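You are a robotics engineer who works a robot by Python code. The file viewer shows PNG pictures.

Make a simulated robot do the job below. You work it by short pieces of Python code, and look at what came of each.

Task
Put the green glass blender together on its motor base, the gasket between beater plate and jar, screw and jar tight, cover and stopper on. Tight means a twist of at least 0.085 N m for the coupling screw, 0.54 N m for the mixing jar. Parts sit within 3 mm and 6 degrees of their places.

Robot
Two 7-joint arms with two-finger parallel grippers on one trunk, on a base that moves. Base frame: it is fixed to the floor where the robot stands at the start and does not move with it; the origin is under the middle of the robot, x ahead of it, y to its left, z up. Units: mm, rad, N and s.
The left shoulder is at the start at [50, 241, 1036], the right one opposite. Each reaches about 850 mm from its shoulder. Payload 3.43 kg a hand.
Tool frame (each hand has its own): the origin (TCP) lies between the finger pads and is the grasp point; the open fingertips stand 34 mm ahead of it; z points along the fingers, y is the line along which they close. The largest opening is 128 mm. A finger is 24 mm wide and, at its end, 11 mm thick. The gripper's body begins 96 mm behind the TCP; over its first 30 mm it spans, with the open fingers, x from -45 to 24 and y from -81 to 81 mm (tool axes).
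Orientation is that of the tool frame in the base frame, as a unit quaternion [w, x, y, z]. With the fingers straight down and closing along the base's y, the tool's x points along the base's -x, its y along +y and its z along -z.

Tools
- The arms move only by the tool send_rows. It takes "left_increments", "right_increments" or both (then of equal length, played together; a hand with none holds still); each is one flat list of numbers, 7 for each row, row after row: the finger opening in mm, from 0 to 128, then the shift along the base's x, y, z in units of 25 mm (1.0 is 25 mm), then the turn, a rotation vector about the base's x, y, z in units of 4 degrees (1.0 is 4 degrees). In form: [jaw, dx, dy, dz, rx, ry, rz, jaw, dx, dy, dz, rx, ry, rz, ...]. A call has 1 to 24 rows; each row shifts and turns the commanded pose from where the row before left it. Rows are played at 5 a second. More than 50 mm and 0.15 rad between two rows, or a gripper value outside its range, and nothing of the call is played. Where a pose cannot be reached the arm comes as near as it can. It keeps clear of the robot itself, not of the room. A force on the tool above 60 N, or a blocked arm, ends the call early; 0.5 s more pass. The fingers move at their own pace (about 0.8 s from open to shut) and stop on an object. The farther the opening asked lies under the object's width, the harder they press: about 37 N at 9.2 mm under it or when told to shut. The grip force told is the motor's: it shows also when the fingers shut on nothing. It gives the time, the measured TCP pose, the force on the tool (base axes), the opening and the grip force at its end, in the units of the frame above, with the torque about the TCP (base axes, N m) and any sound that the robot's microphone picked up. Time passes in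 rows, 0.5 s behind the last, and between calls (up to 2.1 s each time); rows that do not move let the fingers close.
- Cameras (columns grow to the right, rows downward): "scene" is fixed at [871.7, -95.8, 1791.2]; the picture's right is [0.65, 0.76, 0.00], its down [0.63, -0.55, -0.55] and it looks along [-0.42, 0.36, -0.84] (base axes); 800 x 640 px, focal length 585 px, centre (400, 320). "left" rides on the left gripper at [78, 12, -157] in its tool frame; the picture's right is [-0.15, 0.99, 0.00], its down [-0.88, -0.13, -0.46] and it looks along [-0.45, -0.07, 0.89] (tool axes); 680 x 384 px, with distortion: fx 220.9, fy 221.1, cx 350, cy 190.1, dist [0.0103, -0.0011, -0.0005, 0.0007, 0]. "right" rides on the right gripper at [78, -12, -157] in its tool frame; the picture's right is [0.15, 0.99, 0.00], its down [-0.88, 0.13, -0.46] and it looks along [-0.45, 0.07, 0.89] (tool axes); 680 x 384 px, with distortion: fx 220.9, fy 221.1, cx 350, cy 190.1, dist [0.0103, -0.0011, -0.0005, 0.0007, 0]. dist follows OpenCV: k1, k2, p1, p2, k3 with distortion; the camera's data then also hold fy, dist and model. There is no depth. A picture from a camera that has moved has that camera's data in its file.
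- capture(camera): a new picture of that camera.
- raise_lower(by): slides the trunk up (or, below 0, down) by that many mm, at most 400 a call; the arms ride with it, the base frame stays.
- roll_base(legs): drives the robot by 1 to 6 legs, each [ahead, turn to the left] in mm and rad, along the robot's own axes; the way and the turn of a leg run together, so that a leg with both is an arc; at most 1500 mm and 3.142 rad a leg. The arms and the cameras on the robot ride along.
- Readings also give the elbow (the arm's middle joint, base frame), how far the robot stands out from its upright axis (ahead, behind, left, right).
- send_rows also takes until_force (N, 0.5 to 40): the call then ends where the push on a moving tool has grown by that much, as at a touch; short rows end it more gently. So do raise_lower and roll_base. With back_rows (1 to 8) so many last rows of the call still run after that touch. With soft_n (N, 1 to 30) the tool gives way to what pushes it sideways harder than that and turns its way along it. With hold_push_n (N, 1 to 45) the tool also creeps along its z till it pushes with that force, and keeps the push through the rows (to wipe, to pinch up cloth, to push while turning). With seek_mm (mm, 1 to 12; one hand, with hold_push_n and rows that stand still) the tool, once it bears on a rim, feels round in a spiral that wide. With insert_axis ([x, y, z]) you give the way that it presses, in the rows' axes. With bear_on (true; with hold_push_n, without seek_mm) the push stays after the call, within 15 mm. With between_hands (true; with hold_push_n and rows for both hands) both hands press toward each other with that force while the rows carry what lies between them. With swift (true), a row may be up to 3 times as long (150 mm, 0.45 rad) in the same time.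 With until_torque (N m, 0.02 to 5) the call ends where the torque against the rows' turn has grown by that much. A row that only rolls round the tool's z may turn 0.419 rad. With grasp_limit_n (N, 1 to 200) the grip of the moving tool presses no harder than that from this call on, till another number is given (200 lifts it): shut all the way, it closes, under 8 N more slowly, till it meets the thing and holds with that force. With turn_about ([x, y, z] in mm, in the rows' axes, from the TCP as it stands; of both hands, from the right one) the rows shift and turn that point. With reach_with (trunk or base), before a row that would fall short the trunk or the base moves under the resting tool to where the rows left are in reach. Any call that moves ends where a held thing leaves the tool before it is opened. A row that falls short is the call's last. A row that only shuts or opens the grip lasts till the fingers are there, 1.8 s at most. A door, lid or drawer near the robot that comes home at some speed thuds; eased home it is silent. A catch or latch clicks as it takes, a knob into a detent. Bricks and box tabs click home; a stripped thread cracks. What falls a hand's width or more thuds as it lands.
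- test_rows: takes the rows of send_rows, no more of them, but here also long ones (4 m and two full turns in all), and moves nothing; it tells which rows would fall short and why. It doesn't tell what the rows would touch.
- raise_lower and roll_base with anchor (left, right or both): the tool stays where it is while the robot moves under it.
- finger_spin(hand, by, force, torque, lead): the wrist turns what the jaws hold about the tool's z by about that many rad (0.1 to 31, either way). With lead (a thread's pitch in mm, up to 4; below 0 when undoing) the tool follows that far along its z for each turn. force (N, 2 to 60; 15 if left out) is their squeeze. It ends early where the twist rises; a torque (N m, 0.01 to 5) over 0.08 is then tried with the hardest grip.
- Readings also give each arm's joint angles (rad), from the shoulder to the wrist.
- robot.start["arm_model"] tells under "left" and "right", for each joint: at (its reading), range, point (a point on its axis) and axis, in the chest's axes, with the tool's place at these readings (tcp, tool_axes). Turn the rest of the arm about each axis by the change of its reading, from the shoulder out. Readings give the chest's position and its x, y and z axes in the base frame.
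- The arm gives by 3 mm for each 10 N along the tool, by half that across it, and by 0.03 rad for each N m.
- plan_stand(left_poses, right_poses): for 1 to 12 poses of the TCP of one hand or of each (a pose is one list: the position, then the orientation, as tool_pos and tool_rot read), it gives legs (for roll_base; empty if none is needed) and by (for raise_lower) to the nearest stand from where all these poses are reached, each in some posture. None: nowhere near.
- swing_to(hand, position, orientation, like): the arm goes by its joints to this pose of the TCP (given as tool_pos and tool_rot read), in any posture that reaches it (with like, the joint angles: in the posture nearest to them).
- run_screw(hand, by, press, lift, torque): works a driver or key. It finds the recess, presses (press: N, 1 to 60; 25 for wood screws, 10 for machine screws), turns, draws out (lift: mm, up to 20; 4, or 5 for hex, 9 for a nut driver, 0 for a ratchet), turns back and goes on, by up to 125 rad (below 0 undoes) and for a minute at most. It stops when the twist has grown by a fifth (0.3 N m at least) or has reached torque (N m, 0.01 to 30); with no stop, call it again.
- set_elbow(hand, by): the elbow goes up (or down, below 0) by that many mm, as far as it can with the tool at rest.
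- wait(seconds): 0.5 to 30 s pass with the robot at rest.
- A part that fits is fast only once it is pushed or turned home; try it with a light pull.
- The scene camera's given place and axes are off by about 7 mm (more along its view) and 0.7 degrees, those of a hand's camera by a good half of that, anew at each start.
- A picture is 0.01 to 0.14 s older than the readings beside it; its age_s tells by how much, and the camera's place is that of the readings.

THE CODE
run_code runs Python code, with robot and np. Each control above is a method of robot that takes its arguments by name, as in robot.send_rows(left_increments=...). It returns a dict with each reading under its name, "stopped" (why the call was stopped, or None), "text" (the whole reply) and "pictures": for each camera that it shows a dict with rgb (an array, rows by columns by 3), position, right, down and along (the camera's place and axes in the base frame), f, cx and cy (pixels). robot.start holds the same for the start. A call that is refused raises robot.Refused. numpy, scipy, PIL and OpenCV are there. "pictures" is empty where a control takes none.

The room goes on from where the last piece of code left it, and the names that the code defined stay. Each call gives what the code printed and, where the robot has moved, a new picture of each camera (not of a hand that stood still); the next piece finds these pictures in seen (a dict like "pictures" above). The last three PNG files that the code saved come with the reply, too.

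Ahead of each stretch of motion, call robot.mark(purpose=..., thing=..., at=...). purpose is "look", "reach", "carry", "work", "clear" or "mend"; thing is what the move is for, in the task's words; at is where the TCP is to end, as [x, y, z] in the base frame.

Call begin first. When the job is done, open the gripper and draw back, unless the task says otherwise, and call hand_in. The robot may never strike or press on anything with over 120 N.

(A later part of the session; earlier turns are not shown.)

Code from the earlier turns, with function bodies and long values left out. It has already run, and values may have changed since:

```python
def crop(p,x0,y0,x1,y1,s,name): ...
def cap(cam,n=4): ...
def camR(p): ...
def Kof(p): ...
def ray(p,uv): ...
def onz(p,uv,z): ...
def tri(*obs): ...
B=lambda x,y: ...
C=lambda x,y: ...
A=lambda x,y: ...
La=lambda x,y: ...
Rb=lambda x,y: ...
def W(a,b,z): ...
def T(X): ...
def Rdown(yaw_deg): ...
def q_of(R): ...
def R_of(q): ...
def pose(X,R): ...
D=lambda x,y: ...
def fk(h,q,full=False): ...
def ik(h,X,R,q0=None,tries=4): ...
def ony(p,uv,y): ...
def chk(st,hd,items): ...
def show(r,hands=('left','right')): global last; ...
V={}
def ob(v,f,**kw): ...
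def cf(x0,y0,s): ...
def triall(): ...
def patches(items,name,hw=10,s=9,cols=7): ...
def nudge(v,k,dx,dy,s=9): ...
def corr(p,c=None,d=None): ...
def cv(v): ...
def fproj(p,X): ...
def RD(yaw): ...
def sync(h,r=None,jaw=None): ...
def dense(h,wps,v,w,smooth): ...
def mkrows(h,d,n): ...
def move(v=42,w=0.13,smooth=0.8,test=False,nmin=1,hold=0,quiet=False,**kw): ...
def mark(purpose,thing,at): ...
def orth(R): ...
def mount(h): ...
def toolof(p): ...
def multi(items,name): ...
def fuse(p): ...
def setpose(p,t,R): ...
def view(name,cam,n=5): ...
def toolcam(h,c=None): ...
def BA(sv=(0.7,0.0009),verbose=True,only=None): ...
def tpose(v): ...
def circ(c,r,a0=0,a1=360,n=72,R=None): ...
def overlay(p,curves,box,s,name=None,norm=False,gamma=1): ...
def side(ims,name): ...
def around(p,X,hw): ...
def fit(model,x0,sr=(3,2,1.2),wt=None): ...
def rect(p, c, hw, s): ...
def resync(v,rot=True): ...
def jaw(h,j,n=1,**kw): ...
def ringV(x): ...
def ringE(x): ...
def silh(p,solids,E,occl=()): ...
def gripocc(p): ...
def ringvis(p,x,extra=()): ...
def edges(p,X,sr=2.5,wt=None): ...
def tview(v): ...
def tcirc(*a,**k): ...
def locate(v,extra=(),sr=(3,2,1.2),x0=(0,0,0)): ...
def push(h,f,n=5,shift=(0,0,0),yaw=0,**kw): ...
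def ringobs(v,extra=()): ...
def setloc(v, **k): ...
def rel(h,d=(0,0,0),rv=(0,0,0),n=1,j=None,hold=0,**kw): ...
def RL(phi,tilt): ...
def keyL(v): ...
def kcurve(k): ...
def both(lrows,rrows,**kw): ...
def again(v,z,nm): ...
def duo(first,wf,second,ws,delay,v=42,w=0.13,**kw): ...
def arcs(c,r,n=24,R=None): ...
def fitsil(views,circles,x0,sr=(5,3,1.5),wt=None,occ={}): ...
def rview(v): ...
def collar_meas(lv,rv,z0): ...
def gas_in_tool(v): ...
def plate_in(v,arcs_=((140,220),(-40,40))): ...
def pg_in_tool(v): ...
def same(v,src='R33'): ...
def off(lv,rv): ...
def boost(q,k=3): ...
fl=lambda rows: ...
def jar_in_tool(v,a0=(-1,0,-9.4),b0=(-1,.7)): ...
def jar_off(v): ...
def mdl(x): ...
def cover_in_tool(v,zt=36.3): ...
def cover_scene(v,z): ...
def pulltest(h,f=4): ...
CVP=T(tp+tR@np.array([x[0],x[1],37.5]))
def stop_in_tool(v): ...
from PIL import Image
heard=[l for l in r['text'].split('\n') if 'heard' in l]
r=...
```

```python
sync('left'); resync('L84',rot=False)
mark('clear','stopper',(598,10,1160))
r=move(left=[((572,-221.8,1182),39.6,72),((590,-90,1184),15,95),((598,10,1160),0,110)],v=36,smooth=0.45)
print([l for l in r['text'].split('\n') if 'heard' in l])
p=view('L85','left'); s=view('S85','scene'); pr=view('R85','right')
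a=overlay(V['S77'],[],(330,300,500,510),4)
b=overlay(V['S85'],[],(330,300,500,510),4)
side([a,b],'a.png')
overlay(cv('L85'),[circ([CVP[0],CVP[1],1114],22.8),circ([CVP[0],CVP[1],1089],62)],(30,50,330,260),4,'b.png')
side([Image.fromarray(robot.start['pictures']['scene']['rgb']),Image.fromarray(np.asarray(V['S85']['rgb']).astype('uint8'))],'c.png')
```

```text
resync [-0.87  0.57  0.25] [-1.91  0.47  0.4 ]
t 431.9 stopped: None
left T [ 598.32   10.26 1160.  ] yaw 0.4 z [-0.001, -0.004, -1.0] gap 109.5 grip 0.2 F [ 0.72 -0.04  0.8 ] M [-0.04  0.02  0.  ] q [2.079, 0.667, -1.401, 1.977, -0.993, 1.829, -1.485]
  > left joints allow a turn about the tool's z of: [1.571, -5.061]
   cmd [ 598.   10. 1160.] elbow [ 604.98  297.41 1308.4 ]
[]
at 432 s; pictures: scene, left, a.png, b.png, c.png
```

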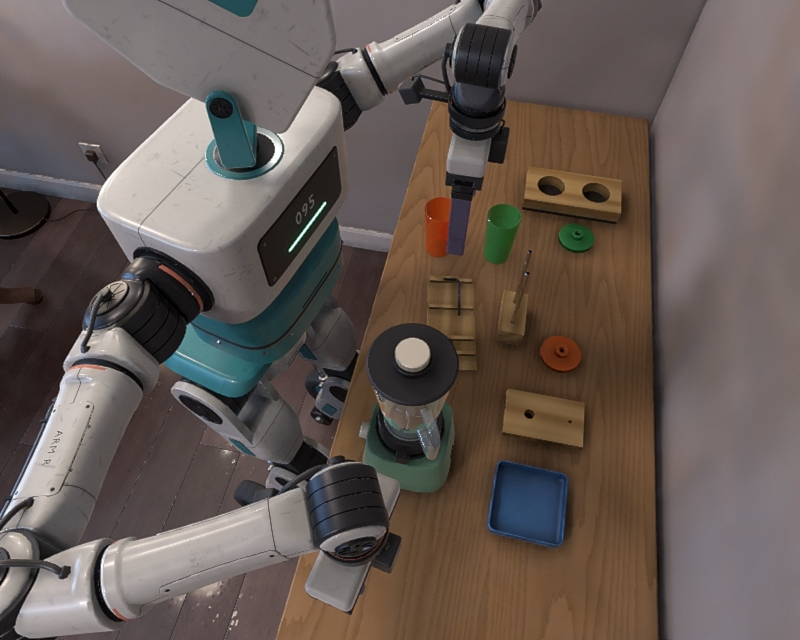

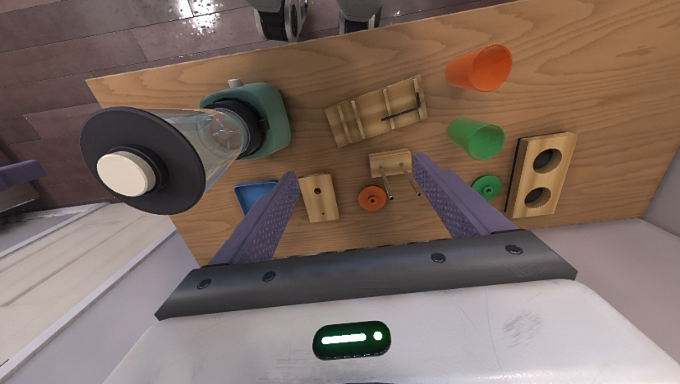

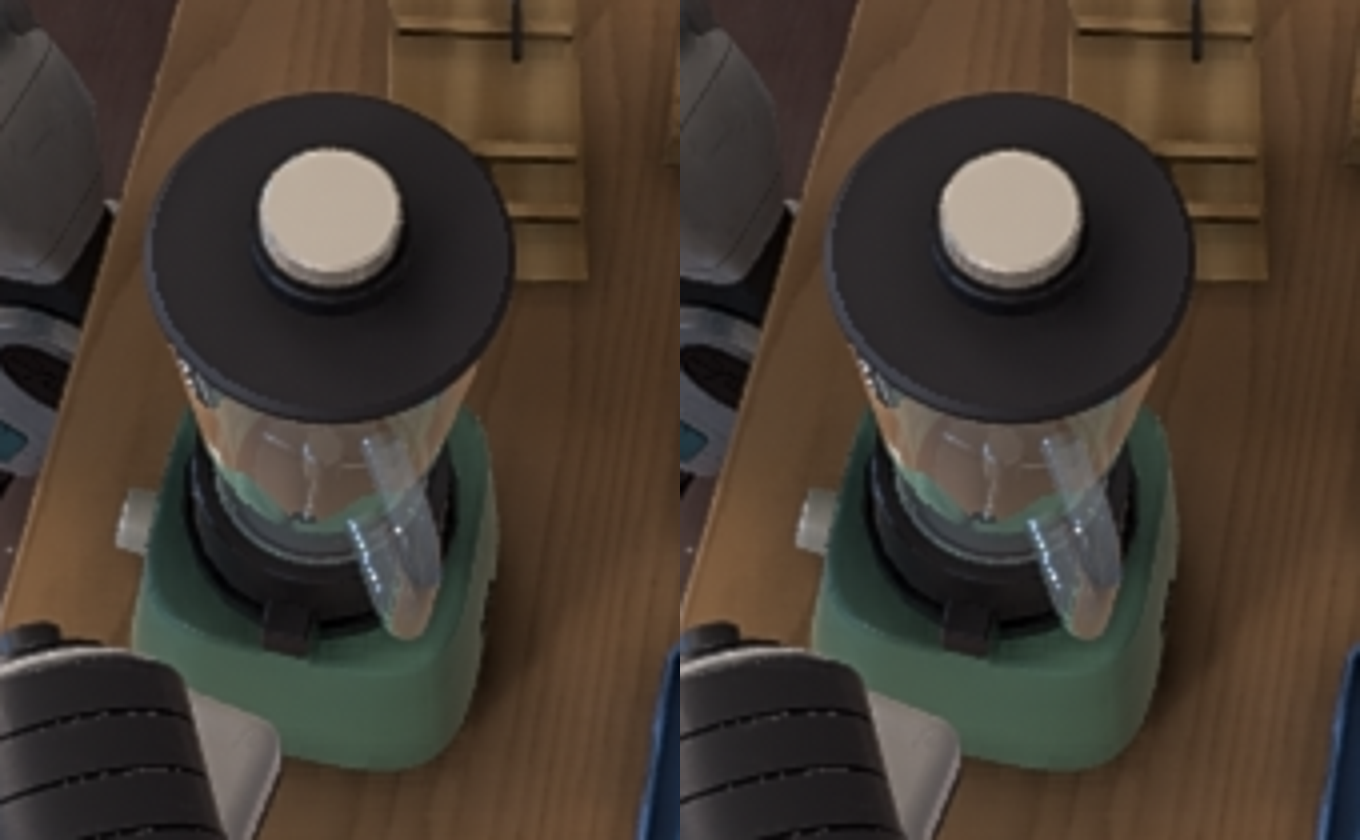

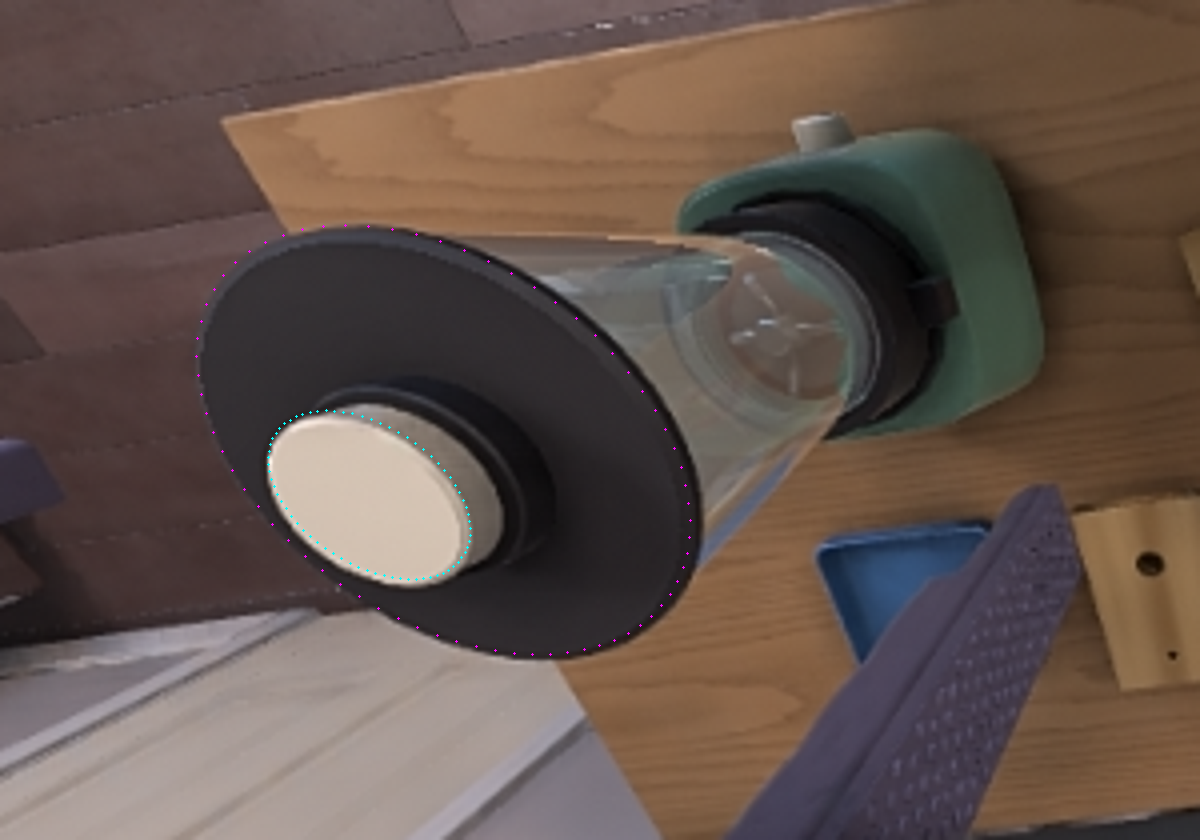

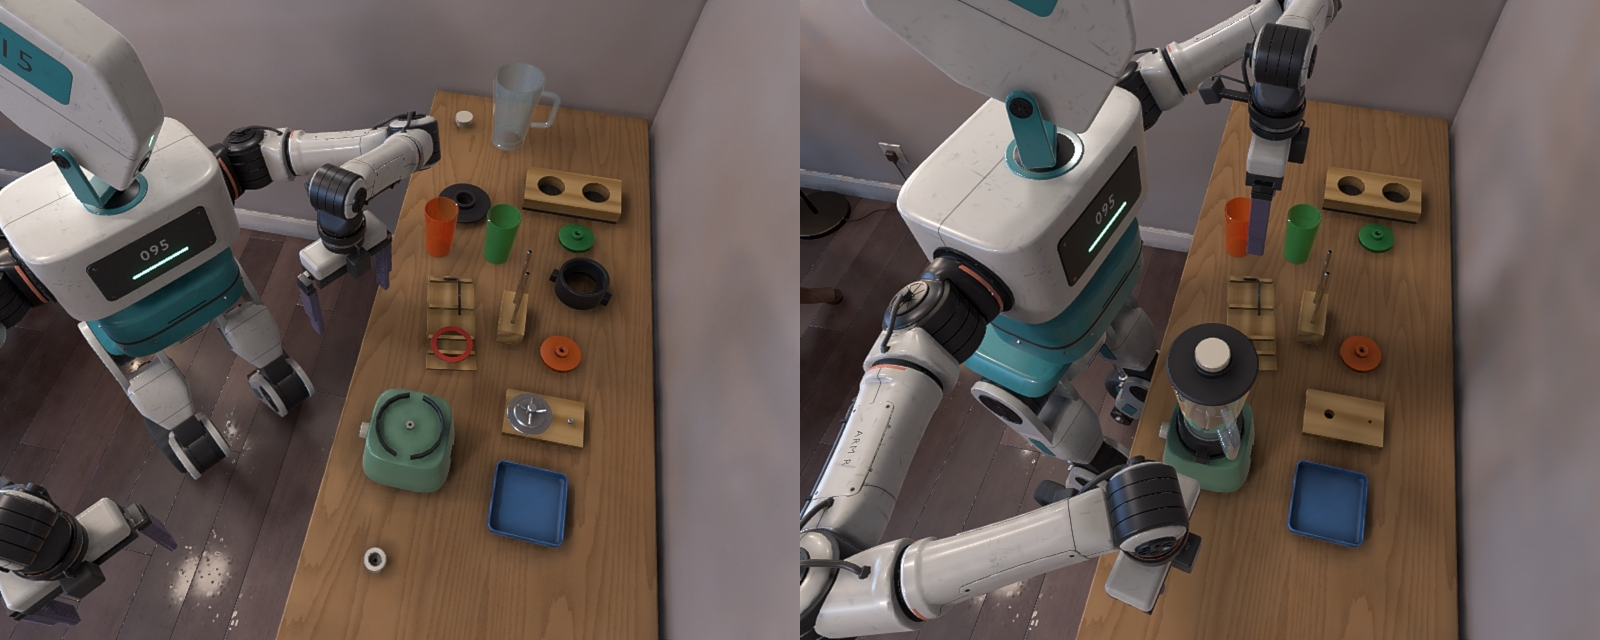

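Request:
hand_in()

```text
Handed in.
```

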